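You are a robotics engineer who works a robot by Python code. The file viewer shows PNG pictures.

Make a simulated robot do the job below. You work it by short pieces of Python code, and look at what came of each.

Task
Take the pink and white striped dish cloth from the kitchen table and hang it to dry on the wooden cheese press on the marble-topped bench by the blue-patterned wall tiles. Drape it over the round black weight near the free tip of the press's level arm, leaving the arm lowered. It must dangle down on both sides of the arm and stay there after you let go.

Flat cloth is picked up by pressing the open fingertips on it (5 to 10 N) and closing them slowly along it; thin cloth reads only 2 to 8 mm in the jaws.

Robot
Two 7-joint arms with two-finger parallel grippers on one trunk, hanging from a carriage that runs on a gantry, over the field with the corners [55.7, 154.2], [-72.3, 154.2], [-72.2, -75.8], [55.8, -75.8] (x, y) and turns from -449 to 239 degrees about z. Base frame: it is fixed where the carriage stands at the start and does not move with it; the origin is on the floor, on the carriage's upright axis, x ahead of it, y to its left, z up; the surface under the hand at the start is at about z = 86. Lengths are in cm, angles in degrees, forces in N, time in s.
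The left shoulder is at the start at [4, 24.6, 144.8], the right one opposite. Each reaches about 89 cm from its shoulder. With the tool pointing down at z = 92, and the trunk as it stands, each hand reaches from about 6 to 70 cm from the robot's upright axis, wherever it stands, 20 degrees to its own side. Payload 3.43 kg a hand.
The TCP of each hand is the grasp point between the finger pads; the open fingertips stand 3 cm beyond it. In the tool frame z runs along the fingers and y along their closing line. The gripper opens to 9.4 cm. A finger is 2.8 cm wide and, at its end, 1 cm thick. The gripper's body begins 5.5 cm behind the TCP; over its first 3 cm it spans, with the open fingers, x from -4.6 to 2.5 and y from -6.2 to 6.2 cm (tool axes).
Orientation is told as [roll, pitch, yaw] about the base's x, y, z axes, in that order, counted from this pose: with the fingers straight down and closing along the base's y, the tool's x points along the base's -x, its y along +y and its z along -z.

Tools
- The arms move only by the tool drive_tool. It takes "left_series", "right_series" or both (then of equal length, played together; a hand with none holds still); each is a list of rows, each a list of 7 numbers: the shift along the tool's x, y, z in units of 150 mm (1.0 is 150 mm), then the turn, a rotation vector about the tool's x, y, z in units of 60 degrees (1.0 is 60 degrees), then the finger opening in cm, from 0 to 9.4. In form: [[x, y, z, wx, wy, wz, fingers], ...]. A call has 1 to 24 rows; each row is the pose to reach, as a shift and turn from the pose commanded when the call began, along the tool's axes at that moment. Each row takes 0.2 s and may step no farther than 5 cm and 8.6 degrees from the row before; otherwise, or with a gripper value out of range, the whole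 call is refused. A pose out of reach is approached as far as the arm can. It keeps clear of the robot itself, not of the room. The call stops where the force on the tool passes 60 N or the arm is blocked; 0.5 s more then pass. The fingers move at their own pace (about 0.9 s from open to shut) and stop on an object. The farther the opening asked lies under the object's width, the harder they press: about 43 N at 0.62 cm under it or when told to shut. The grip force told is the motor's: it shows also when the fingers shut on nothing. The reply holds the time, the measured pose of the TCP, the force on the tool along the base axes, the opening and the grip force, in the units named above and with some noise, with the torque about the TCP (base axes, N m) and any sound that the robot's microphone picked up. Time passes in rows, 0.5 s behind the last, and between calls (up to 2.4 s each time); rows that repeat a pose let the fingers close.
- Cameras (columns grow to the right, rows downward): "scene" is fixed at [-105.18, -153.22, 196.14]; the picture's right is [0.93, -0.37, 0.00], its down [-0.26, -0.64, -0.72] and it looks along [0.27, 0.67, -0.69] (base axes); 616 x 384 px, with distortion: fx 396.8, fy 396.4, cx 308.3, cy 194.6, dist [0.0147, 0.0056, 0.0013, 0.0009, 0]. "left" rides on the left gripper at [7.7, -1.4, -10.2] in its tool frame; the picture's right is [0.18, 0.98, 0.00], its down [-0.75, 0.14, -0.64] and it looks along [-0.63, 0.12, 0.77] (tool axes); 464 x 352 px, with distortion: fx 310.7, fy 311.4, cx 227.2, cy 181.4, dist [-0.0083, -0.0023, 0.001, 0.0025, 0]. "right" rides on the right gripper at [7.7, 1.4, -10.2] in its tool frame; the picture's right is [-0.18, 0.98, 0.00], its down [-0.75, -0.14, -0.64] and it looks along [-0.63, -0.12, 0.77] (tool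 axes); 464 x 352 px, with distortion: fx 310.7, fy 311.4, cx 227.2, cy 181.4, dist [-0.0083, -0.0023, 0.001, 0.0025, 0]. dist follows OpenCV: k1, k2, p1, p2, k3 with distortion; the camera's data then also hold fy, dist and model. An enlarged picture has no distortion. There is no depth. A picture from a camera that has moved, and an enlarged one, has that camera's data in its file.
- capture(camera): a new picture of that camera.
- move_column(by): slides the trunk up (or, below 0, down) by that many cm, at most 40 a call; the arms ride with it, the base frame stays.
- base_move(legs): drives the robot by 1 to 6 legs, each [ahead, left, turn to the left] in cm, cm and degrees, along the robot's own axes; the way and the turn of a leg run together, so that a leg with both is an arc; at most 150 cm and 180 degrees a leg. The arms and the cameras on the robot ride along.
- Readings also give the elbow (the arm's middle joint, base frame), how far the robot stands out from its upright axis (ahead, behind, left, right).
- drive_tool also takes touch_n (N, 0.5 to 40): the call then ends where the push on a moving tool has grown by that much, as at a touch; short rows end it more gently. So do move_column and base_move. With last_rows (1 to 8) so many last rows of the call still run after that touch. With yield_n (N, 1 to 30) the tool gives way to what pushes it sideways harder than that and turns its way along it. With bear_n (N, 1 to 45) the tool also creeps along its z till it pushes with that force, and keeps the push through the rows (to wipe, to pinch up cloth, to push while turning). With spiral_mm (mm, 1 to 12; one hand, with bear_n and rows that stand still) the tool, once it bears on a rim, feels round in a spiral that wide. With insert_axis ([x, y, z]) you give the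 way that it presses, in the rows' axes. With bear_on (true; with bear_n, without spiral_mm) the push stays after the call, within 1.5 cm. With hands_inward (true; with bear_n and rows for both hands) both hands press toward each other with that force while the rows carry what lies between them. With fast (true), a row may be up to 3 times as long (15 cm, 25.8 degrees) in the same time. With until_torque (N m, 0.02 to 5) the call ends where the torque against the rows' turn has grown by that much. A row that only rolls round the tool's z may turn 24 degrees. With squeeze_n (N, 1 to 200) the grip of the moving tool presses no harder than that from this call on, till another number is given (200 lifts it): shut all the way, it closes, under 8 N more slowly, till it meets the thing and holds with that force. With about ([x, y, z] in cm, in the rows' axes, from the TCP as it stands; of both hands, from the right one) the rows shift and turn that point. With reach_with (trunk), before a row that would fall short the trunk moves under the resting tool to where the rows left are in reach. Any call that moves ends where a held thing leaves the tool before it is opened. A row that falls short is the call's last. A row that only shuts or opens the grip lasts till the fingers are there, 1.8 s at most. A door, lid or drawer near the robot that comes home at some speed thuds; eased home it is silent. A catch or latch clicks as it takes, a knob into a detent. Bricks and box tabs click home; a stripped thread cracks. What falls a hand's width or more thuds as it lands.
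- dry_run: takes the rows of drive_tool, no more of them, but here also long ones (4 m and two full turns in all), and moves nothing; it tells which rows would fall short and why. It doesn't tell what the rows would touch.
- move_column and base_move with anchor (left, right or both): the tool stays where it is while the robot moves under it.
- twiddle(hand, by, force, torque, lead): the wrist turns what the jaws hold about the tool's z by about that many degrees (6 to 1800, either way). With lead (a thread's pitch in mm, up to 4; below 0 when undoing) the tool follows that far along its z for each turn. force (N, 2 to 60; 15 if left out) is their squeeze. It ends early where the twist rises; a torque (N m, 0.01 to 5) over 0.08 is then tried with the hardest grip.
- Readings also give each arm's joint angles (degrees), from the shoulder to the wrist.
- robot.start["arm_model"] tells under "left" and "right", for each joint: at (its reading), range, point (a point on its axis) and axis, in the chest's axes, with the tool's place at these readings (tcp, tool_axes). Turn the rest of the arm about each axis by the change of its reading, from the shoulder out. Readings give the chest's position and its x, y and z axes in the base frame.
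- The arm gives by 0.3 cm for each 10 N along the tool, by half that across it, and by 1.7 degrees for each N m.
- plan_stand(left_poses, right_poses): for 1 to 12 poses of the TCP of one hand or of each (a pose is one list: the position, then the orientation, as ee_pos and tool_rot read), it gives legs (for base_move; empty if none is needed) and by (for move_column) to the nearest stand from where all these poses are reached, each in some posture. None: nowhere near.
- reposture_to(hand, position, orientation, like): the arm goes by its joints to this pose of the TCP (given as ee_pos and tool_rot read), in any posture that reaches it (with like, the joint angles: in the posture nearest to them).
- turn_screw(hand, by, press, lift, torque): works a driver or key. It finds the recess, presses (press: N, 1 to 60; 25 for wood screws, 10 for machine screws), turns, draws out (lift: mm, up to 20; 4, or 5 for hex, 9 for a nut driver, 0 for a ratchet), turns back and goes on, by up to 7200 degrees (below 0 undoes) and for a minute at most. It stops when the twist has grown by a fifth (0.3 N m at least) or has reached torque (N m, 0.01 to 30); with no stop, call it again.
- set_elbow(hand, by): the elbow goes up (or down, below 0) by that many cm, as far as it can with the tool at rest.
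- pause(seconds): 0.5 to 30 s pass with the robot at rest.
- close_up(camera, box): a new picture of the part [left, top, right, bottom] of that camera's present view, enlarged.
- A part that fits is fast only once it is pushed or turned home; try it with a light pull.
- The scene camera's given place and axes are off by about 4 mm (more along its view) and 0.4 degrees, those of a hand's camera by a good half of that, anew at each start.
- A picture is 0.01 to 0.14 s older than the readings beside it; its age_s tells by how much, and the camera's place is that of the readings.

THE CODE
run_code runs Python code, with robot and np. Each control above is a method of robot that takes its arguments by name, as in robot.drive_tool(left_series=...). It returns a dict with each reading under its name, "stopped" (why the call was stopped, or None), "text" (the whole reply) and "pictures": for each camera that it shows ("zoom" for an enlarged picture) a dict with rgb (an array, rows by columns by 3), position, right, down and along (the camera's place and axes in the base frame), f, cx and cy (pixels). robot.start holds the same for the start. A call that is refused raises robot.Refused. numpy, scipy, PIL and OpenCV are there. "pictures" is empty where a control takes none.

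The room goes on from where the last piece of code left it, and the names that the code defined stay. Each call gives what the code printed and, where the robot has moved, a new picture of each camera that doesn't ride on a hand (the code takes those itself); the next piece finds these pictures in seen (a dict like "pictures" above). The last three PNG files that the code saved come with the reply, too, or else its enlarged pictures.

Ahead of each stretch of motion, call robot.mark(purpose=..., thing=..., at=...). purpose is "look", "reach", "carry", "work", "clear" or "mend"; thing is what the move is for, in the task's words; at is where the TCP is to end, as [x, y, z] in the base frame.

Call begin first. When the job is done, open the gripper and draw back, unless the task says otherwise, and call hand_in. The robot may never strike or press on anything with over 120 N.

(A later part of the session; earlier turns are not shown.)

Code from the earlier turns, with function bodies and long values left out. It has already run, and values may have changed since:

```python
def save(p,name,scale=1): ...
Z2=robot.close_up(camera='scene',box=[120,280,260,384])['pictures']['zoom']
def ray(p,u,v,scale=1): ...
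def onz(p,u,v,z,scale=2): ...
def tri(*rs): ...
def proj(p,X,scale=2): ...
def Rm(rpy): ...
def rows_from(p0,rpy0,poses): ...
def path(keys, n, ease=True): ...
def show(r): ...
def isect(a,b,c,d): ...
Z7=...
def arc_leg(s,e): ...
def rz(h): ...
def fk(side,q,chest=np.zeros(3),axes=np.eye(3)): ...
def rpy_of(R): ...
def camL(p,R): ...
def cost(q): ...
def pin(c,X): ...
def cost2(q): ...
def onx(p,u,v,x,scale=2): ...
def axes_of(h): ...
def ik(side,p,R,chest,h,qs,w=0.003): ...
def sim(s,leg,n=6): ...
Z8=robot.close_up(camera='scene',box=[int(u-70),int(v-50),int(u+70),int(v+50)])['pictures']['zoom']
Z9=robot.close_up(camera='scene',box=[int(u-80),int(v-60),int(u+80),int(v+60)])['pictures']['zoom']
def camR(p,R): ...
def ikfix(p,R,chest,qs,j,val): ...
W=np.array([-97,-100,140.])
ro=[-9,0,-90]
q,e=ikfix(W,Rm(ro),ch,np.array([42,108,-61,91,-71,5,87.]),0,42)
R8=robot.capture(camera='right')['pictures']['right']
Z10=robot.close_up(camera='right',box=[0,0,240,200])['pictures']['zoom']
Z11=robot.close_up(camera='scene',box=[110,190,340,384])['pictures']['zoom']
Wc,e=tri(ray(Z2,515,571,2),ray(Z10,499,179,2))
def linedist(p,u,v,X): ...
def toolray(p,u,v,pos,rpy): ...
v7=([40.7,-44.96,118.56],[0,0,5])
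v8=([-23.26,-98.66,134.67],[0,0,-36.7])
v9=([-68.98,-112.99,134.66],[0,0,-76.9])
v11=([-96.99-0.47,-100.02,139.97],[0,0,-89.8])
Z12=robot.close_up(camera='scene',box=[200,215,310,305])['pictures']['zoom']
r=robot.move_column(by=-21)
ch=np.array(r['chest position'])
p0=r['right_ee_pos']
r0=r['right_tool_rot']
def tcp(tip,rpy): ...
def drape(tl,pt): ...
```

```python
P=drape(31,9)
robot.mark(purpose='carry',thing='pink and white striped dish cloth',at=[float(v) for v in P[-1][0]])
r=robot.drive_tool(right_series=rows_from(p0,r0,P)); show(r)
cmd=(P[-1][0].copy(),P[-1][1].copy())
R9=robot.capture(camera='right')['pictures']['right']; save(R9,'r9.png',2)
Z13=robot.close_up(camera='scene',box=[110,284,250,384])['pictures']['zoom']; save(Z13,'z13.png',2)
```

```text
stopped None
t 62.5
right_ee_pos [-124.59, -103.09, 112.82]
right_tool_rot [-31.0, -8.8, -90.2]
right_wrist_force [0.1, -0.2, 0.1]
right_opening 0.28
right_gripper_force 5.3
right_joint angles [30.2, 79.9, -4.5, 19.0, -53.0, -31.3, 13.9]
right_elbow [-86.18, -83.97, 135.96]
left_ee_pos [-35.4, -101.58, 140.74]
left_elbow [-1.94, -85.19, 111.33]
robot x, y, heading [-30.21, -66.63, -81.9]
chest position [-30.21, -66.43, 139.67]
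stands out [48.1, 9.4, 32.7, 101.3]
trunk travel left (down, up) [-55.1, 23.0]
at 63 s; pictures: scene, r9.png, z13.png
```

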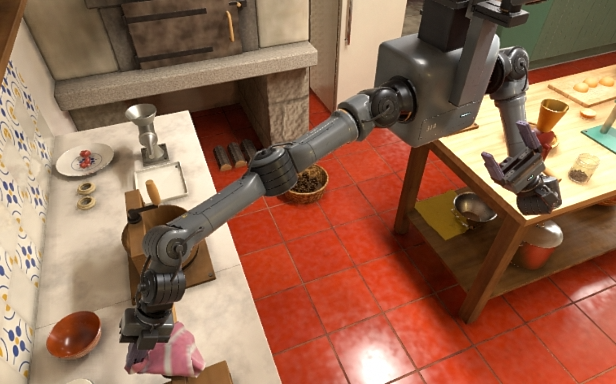

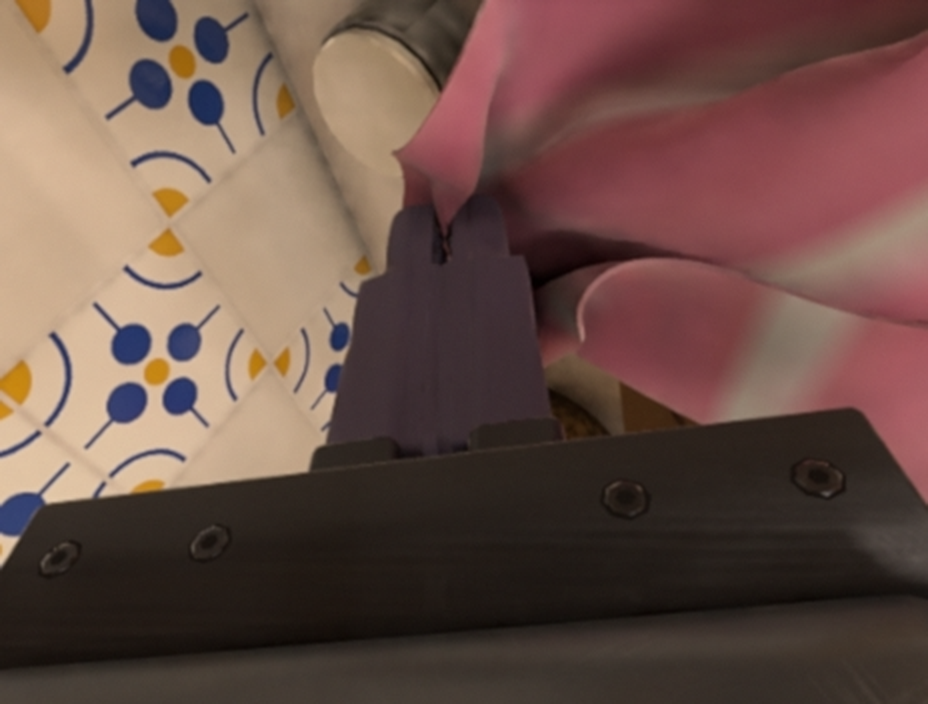

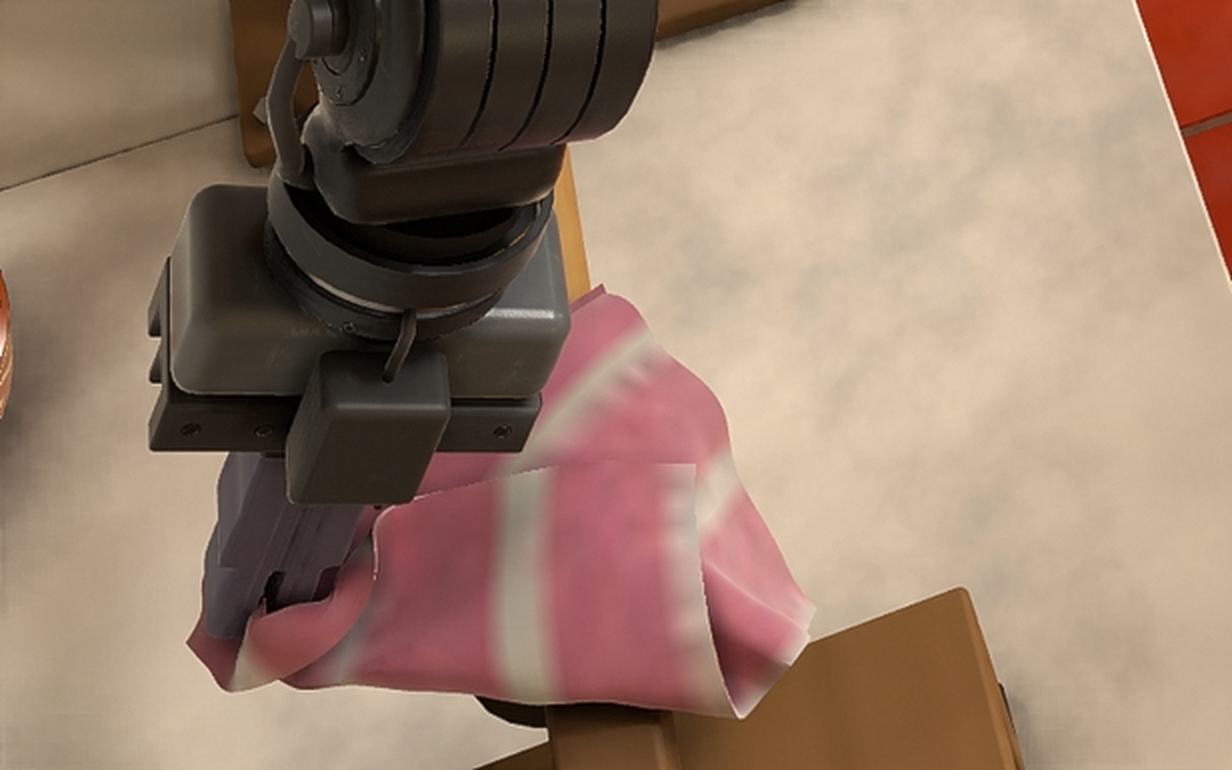

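```python
tips=np.array(r['right_ee_pos'])+3*Rm(r['right_tool_rot'])[:,2];print(tips,tips-Wc)
top=Wc+[1.2,0,4.5]
for name,uv in [('A',(815,607)),('low fold',(742,717)),('B',(695,464)),('D',(603,286)),('stripe2',(730,455)),('C',(187,642))]:
    print(name,[( (onz(Z13,*uv,z)-Wc).round(1), round(float(np.linalg.norm(onz(Z13,*uv,z)-top)+np.linalg.norm(top-tips)),1)) for z in (98,101,104,107,110)])
print(proj(Z13,Wc+[0,0,4.5]),proj(Z13,Wc+[0,-2.7,4.5]),proj(Z13,Wc+[4.1,0,0]),proj(Z13,Wc+[-4.1,0,0]))
Z14=robot.close_up(camera='scene',box=[120,315,220,384])['pictures']['zoom']; save(Z14,'z14.png',2)
```

```text
[-126.14 -103.48  110.28] [-7.58  0.49  5.54]
A [(array([ 5.6, -0.6, -6.7]), 21.0), (array([ 5.9, -2.1, -3.7]), 18.6), (array([ 6.1, -3.6, -0.7]), 16.9), (array([ 6.3, -5. ,  2.3]), 16.4), (array([ 6.6, -6.5,  5.3]), 17.4)]
low fold [(array([ 2.8, -3.2, -6.7]), 20.7), (array([ 3.1, -4.6, -3.7]), 18.5), (array([ 3.5, -6. , -0.7]), 17.1), (array([ 3.8, -7.4,  2.3]), 17.0), (array([ 4.1, -8.8,  5.3]), 18.2)]
B [(array([ 2.9,  5.7, -6.7]), 21.6), (array([ 3.2,  4. , -3.7]), 18.2), (array([ 3.5,  2.3, -0.7]), 15.0), (array([3.9, 0.6, 2.3]), 12.4), (array([ 4.2, -1.1,  5.3]), 12.1)]
D [(array([ 1.1, 13.3, -6.7]), 26.3), (array([ 1.4, 11.4, -3.7]), 22.9), (array([ 1.8,  9.5, -0.7]), 19.7), (array([2.2, 7.6, 2.3]), 16.8), (array([2.6, 5.7, 5.3]), 14.7)]
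stripe2 [(array([ 4. ,  5.5, -6.7]), 21.7), (array([ 4.3,  3.9, -3.7]), 18.5), (array([ 4.6,  2.2, -0.7]), 15.5), (array([4.9, 0.5, 2.3]), 13.2), (array([ 5.2, -1.2,  5.3]), 13.1)]
C [(array([-13.1,   5.8,  -6.7]), 28.0), (array([-12.3,   4.1,  -3.7]), 25.2), (array([-11.5,   2.4,  -0.7]), 22.8), (array([-10.7,   0.7,   2.3]), 21.0), (array([-9.9, -1. ,  5.3]), 20.0)]
[549.75 495.1 ] [563.24 580.1 ] [721.61 513.47] [445.49 613.36]
at 63 s; pictures: z14.png
```

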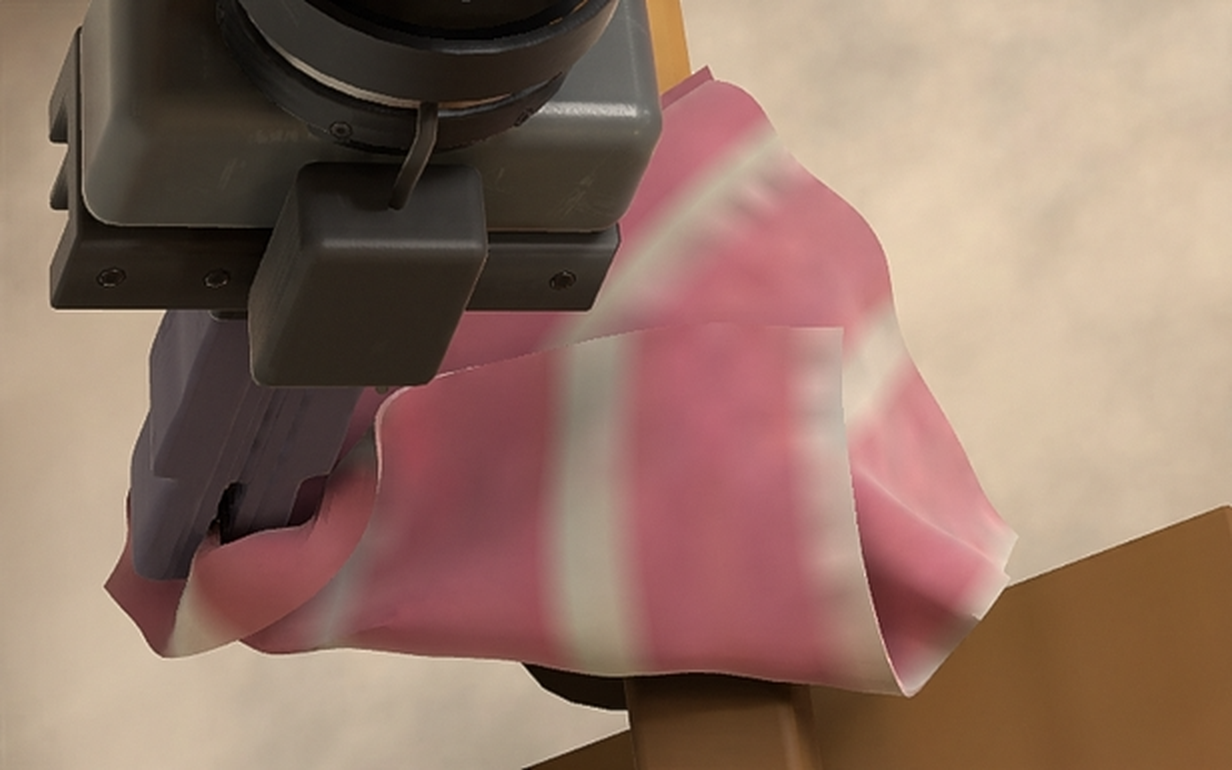

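```python
robot.mark(purpose='clear',thing='pink and white striped dish cloth',at=[float(v) for v in cmd[0]])
r=robot.drive_tool(right_series=[[0,0,0,0,0,0,3.2]]); show(r)
R10=robot.capture(camera='right')['pictures']['right']; save(R10,'r10.png',2)
Z15=robot.close_up(camera='scene',box=[110,284,250,384])['pictures']['zoom']; save(Z15,'z15.png',2)
```

```text
stopped None
t 63.7
right_ee_pos [-124.59, -103.09, 112.8]
right_tool_rot [-31.1, -8.8, -90.2]
right_wrist_force [0.1, 0.1, -0.7]
right_opening 3.16
right_gripper_force 0.0
right_joint angles [30.2, 79.9, -4.6, 19.0, -53.0, -31.2, 14.0]
right_elbow [-86.18, -83.97, 135.96]
left_ee_pos [-35.39, -101.59, 140.73]
left_elbow [-1.94, -85.19, 111.33]
robot x, y, heading [-30.21, -66.63, -81.9]
chest position [-30.21, -66.43, 139.66]
stands out [48.1, 9.4, 32.7, 102.5]
trunk travel left (down, up) [-55.1, 23.0]
at 64 s; pictures: scene, r10.png, z15.png
```

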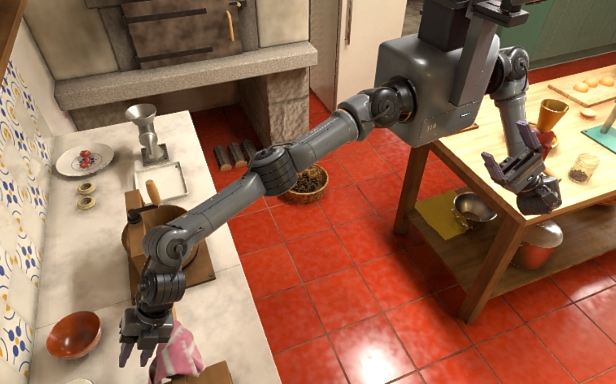

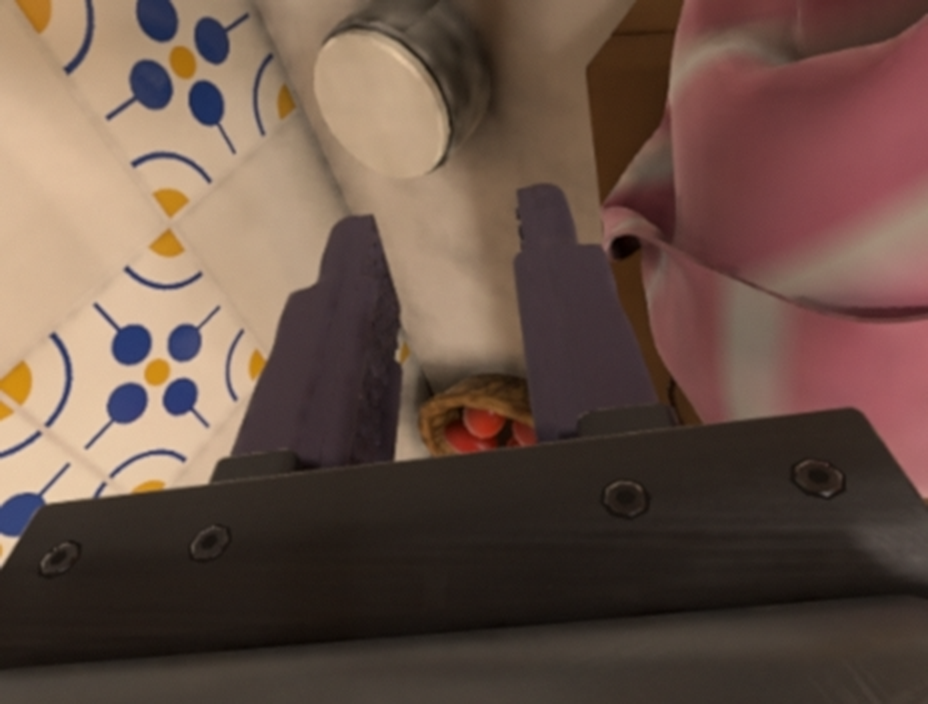

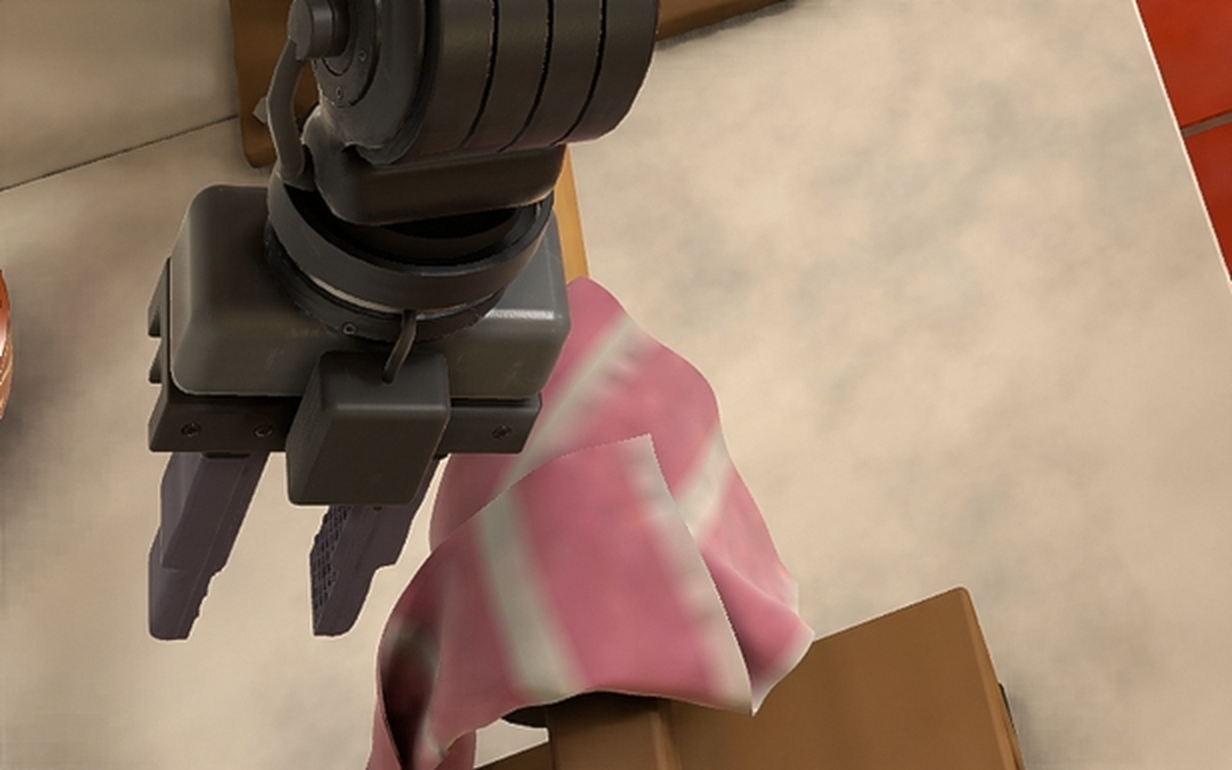

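```python
E=np.array([-103,-93,124.]);ro=[-33,-6,-90]
c=camR(E,Rm(ro));print([pin(c,Wc+d).round() for d in ([0,0,0],[5,0,-6],[-5,0,-8],[0,0,5])])
P=path([(cmd[0],cmd[1],3.2),([-123.6,-102.7,118.5],[-32,-9,-90],3.6),([-118,-100,122.5],[-33,-8,-90],6.5),(E,ro,9.4)],13)
rows=rows_from(cmd[0],cmd[1],P)
d=robot.dry_run(right_series=rows)['text'];print(d)
if 'every row' in d:
    robot.mark(purpose='clear',thing='pink and white striped dish cloth',at=[float(v) for v in E])
    r=robot.drive_tool(right_series=rows); show(r)
    R11=robot.capture(camera='right')['pictures']['right']; save(R11,'r11.png',2)
    Z17=robot.close_up(camera='right',box=[100,0,360,210])['pictures']['zoom']; save(Z17,'z17.png',2)
    Z16=robot.close_up(camera='scene',box=[110,284,250,384])['pictures']['zoom']; save(Z16,'z16.png',2)
```

```text
[array([450., 201.]), array([565., 155.]), array([450., 132.]), array([405., 249.])]
every row is in reach
stopped None
t 68.6
right_ee_pos [-103.07, -93.01, 123.81]
right_tool_rot [-33.3, -6.1, -90.1]
right_wrist_force [0.6, -0.4, -0.7]
right_opening 9.32
right_gripper_force 0.0
right_joint angles [42.9, 131.8, -64.0, 112.3, -61.8, -11.2, 92.6]
right_elbow [-82.53, -64.91, 155.76]
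left_ee_pos [-35.4, -101.58, 140.71]
left_elbow [-1.49, -84.96, 111.41]
robot x, y, heading [-30.21, -66.63, -81.9]
chest position [-30.05, -66.3, 139.96]
stands out [48.1, 16.5, 32.8, 82.4]
trunk travel left (down, up) [-55.1, 23.0]
at 69 s; pictures: scene, r11.png, z17.png, z16.png
```

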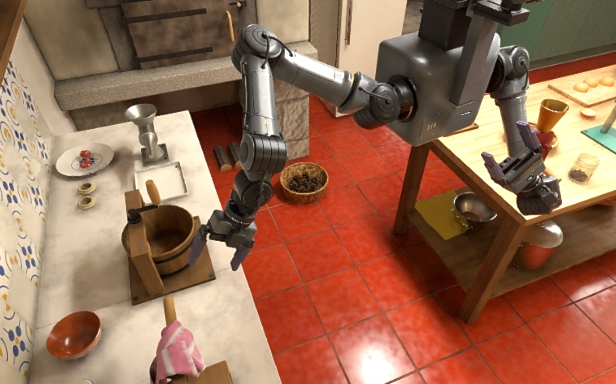

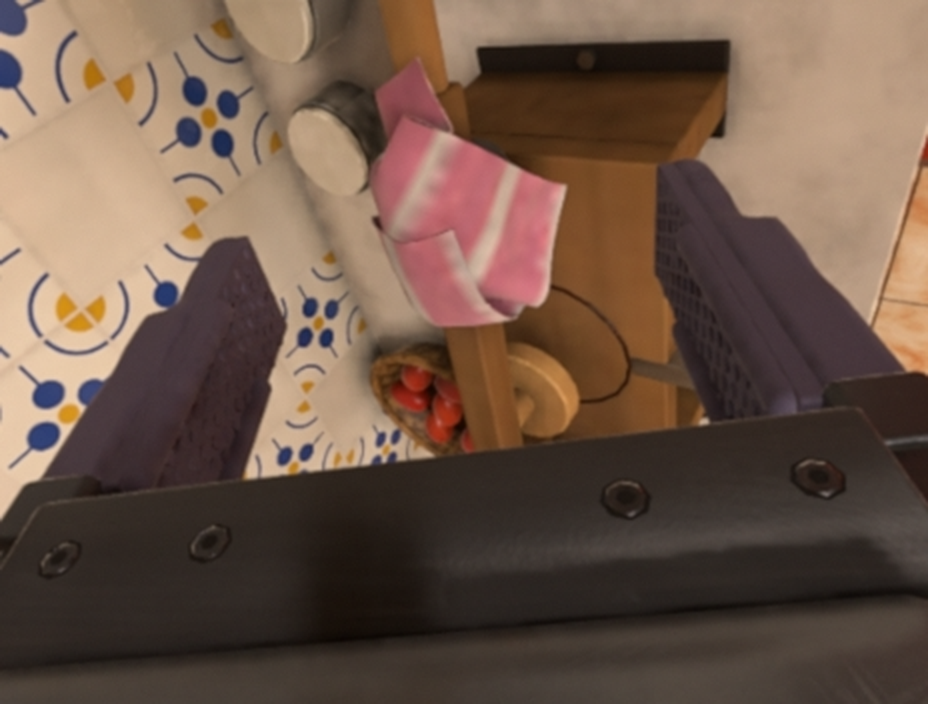

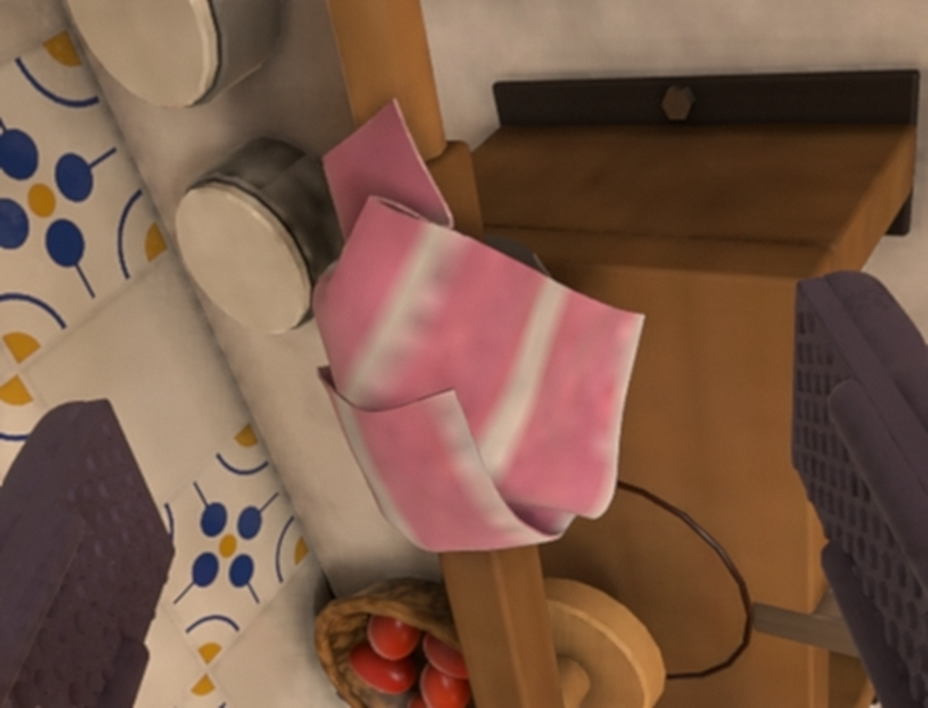

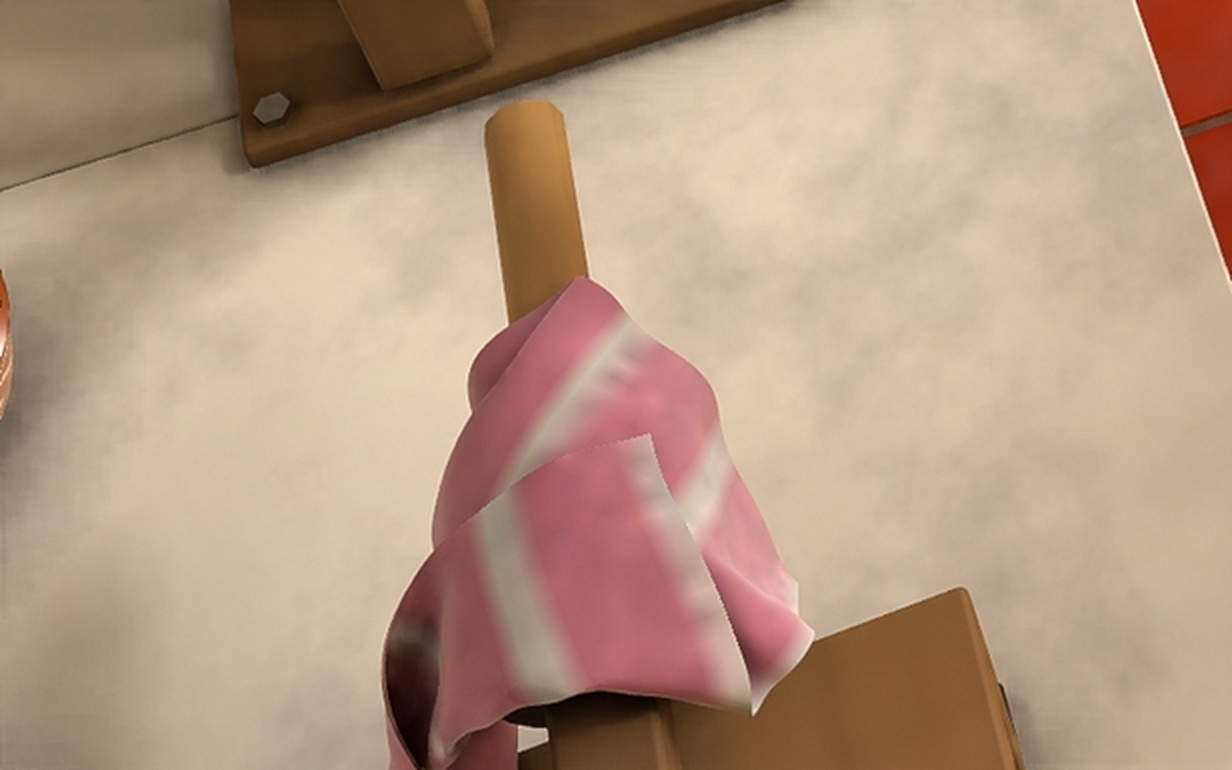

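```python
for n,a,b in [('A',(797,585),(644,315)),('low fold',(813,636),(603,515)),('B',(651,434),(454,390)),('fold top',(583,278),(373,197)),('edge',(753,713),(520,547))]:
    X,e=tri(ray(Z16,*a,2),ray(Z17,*b,2));print(n,X-Wc,e)
print('far side at picture edge',[(onx(Z16,490,768,Wc[0]-dx)-Wc) for dx in (4.2,5)])
print('board',tri(ray(Z16,963,589,2),ray(R11,668,163,2)))
print('handle tip then/now',onz(Z2,455,127,105.5),onz(Z16,525,101,105.5))
Z18=robot.close_up(camera='scene',box=[110,284,250,384]);print(Z18.get('t'));Z18=Z18['pictures']['zoom']; save(Z18,'z18.png',2)
Z19=robot.close_up(camera='right',box=[100,0,360,210])['pictures']['zoom']; save(Z19,'z19.png',2)
S9=robot.capture(camera='scene')['pictures']['scene'];save(S9,'s9.png',2)
```

```text
A [ 5.5  -0.93 -4.28] [0.06, 0.06]
low fold [ 6.07 -5.53  1.58] [0.0, 0.0]
B [2.96 1.12 3.94] [0.03, 0.03]
fold top [1.73 7.37 3.5 ] [0.1, 0.1]
edge [ 3.51 -7.19  2.59] [0.7, 0.7]
far side at picture edge [array([-4.2 , -3.1 , -4.08]), array([-5.  , -1.  , -8.43])]
board (array([-108.24, -105.19,   96.71]), [0.18, 0.18])
handle tip then/now [-117.96  -87.62  105.5 ] [-117.95  -87.59  105.5 ]
None
at 69 s; pictures: z18.png, z19.png, s9.png
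```

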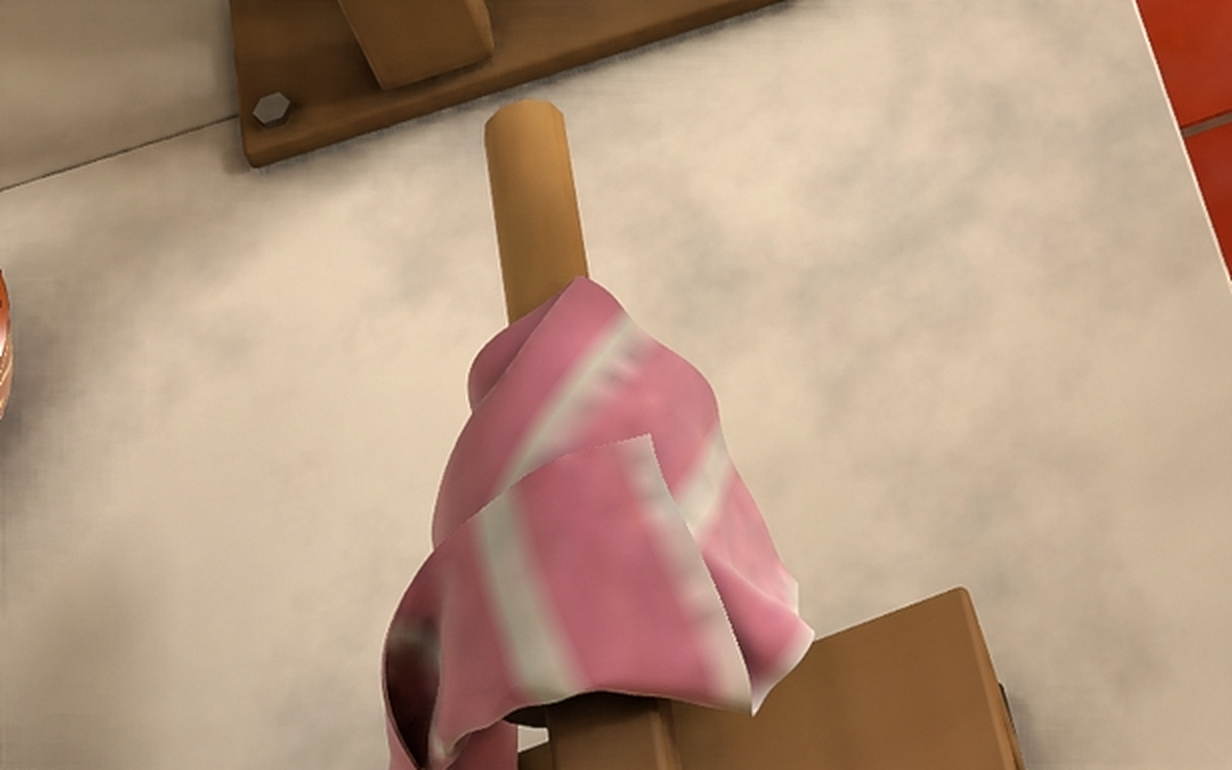

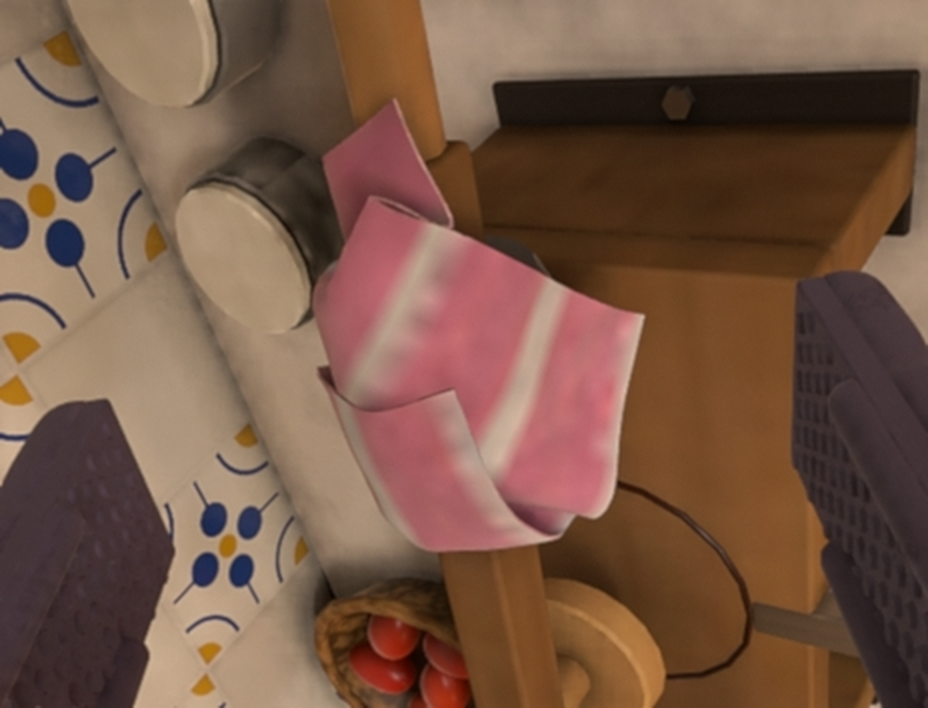

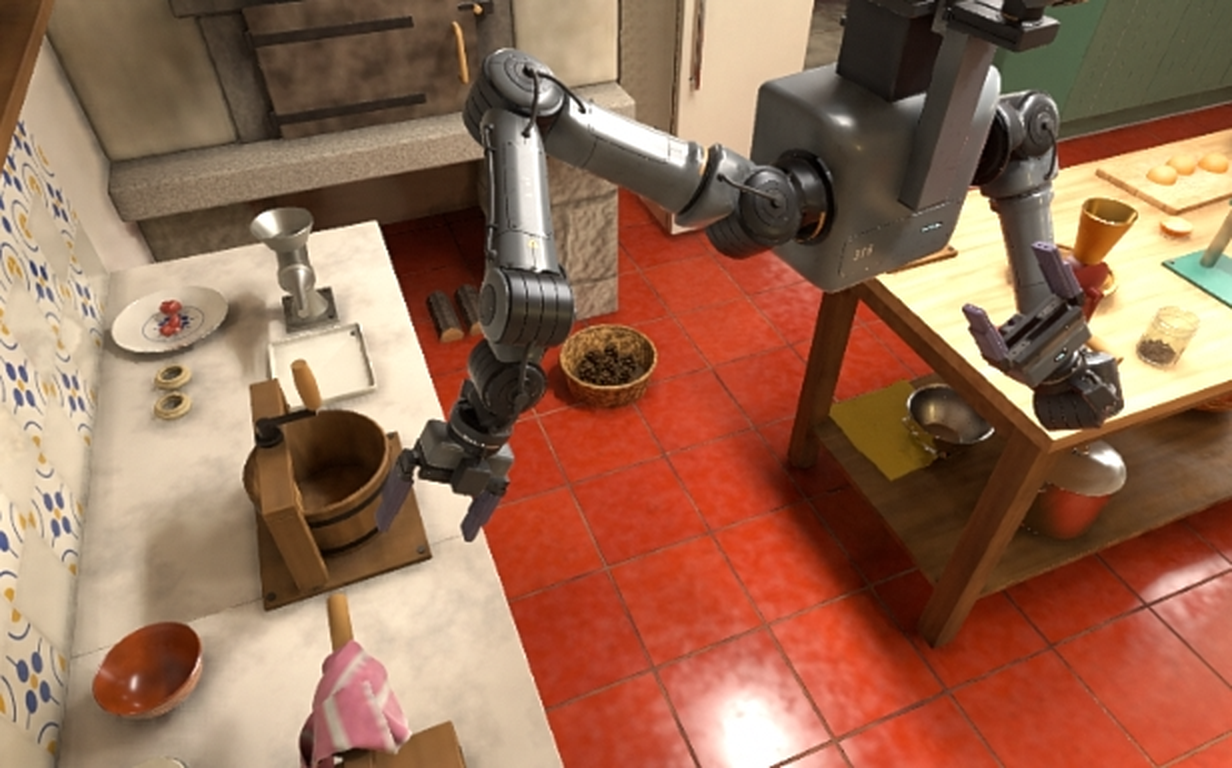

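```python
print('far corner of block',tri(ray(R10,587,65,2),ray(R10,587,65,2),) if False else [onz(R10,587,65,z) for z in (95,96,96.7)])
print('block left edge R8',[onz(Z10,440,272,96.7),onz(Z10,600,660,96.7)])
print('block front edge',[onz(Z17,*uv,96.7) for uv in [(560,268),(800,275)]], [onz(Z16,*uv,96.7) for uv in [(520,752),(815,642),(958,589)]])
print('near corner', tri(ray(Z16,963,588,2),ray(Z17,812,274,2)))
for uv in [(517,725),(517,765),(475,760),(388,720),(392,765),(425,765),(440,762),(383,660)]:
    print(uv,[(onz(Z16,*uv,z)-Wc).round(1) for z in (104,101,98)])
print('curl',tri(ray(R10,622,245,2),ray(Z15,410,720,2))[0]-Wc)
Z20=robot.close_up(camera='scene',box=[135,350,190,384])['pictures']['zoom']; save(Z20,'z20.png',2)
```

```text
far corner of block [array([-128.98, -106.18,   95.  ]), array([-128.53, -105.7 ,   96.  ]), array([-128.22, -105.36,   96.7 ])]
block left edge R8 [array([-128.32, -110.2 ,   96.7 ]), array([-128.82, -138.26,   96.7 ])]
block front edge [array([-118.63, -105.57,   96.7 ]), array([-108.58, -105.17,   96.7 ])] [array([-122.54, -105.01,   96.7 ]), array([-113.24, -105.04,   96.7 ]), array([-108.56, -105.07,   96.7 ])]
near corner (array([-108.29, -105.11,   96.65]), [0.12, 0.12])
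(517, 725) [array([-2.7, -3.8, -0.7]), array([-3.2, -2.3, -3.7]), array([-3.7, -0.8, -6.7])]
(517, 765) [array([-2.8, -4.9, -0.7]), array([-3.4, -3.5, -3.7]), array([-3.9, -2. , -6.7])]
(475, 760) [array([-4. , -4.3, -0.7]), array([-4.5, -2.9, -3.7]), array([-5.1, -1.4, -6.7])]
(388, 720) [array([-6.2, -2.2, -0.7]), array([-6.8, -0.7, -3.7]), array([-7.5,  0.9, -6.7])]
(392, 765) [array([-6.2, -3.6, -0.7]), array([-6.9, -2.1, -3.7]), array([-7.5, -0.6, -6.7])]
(425, 765) [array([-5.3, -3.9, -0.7]), array([-5.9, -2.5, -3.7]), array([-6.5, -1. , -6.7])]
(440, 762) [array([-4.9, -4. , -0.7]), array([-5.5, -2.5, -3.7]), array([-6.1, -1.1, -6.7])]
(383, 660) [array([-6.1, -0.3, -0.7]), array([-6.8,  1.3, -3.7]), array([-7.4,  2.8, -6.7])]
curl [-5.41 -2.96  0.3 ]
at 69 s; pictures: z20.png
```

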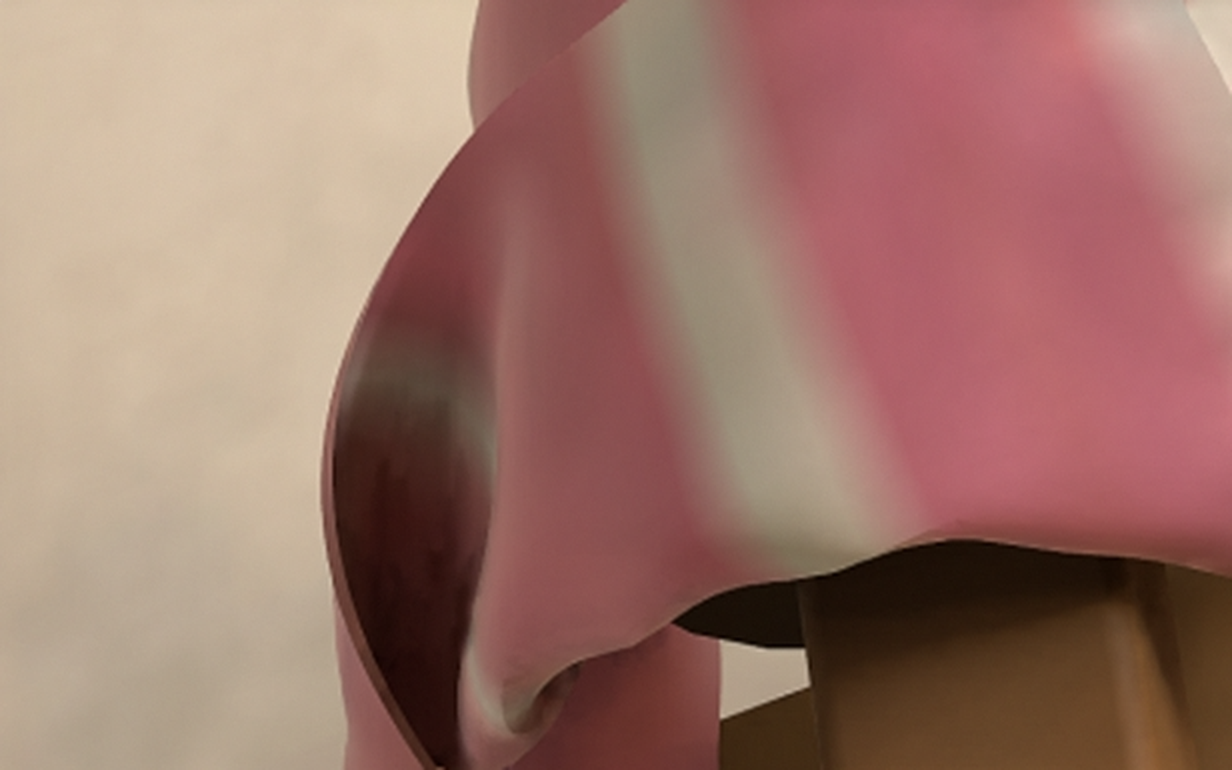

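Request:
hand_in()

```text
Handed in.
```

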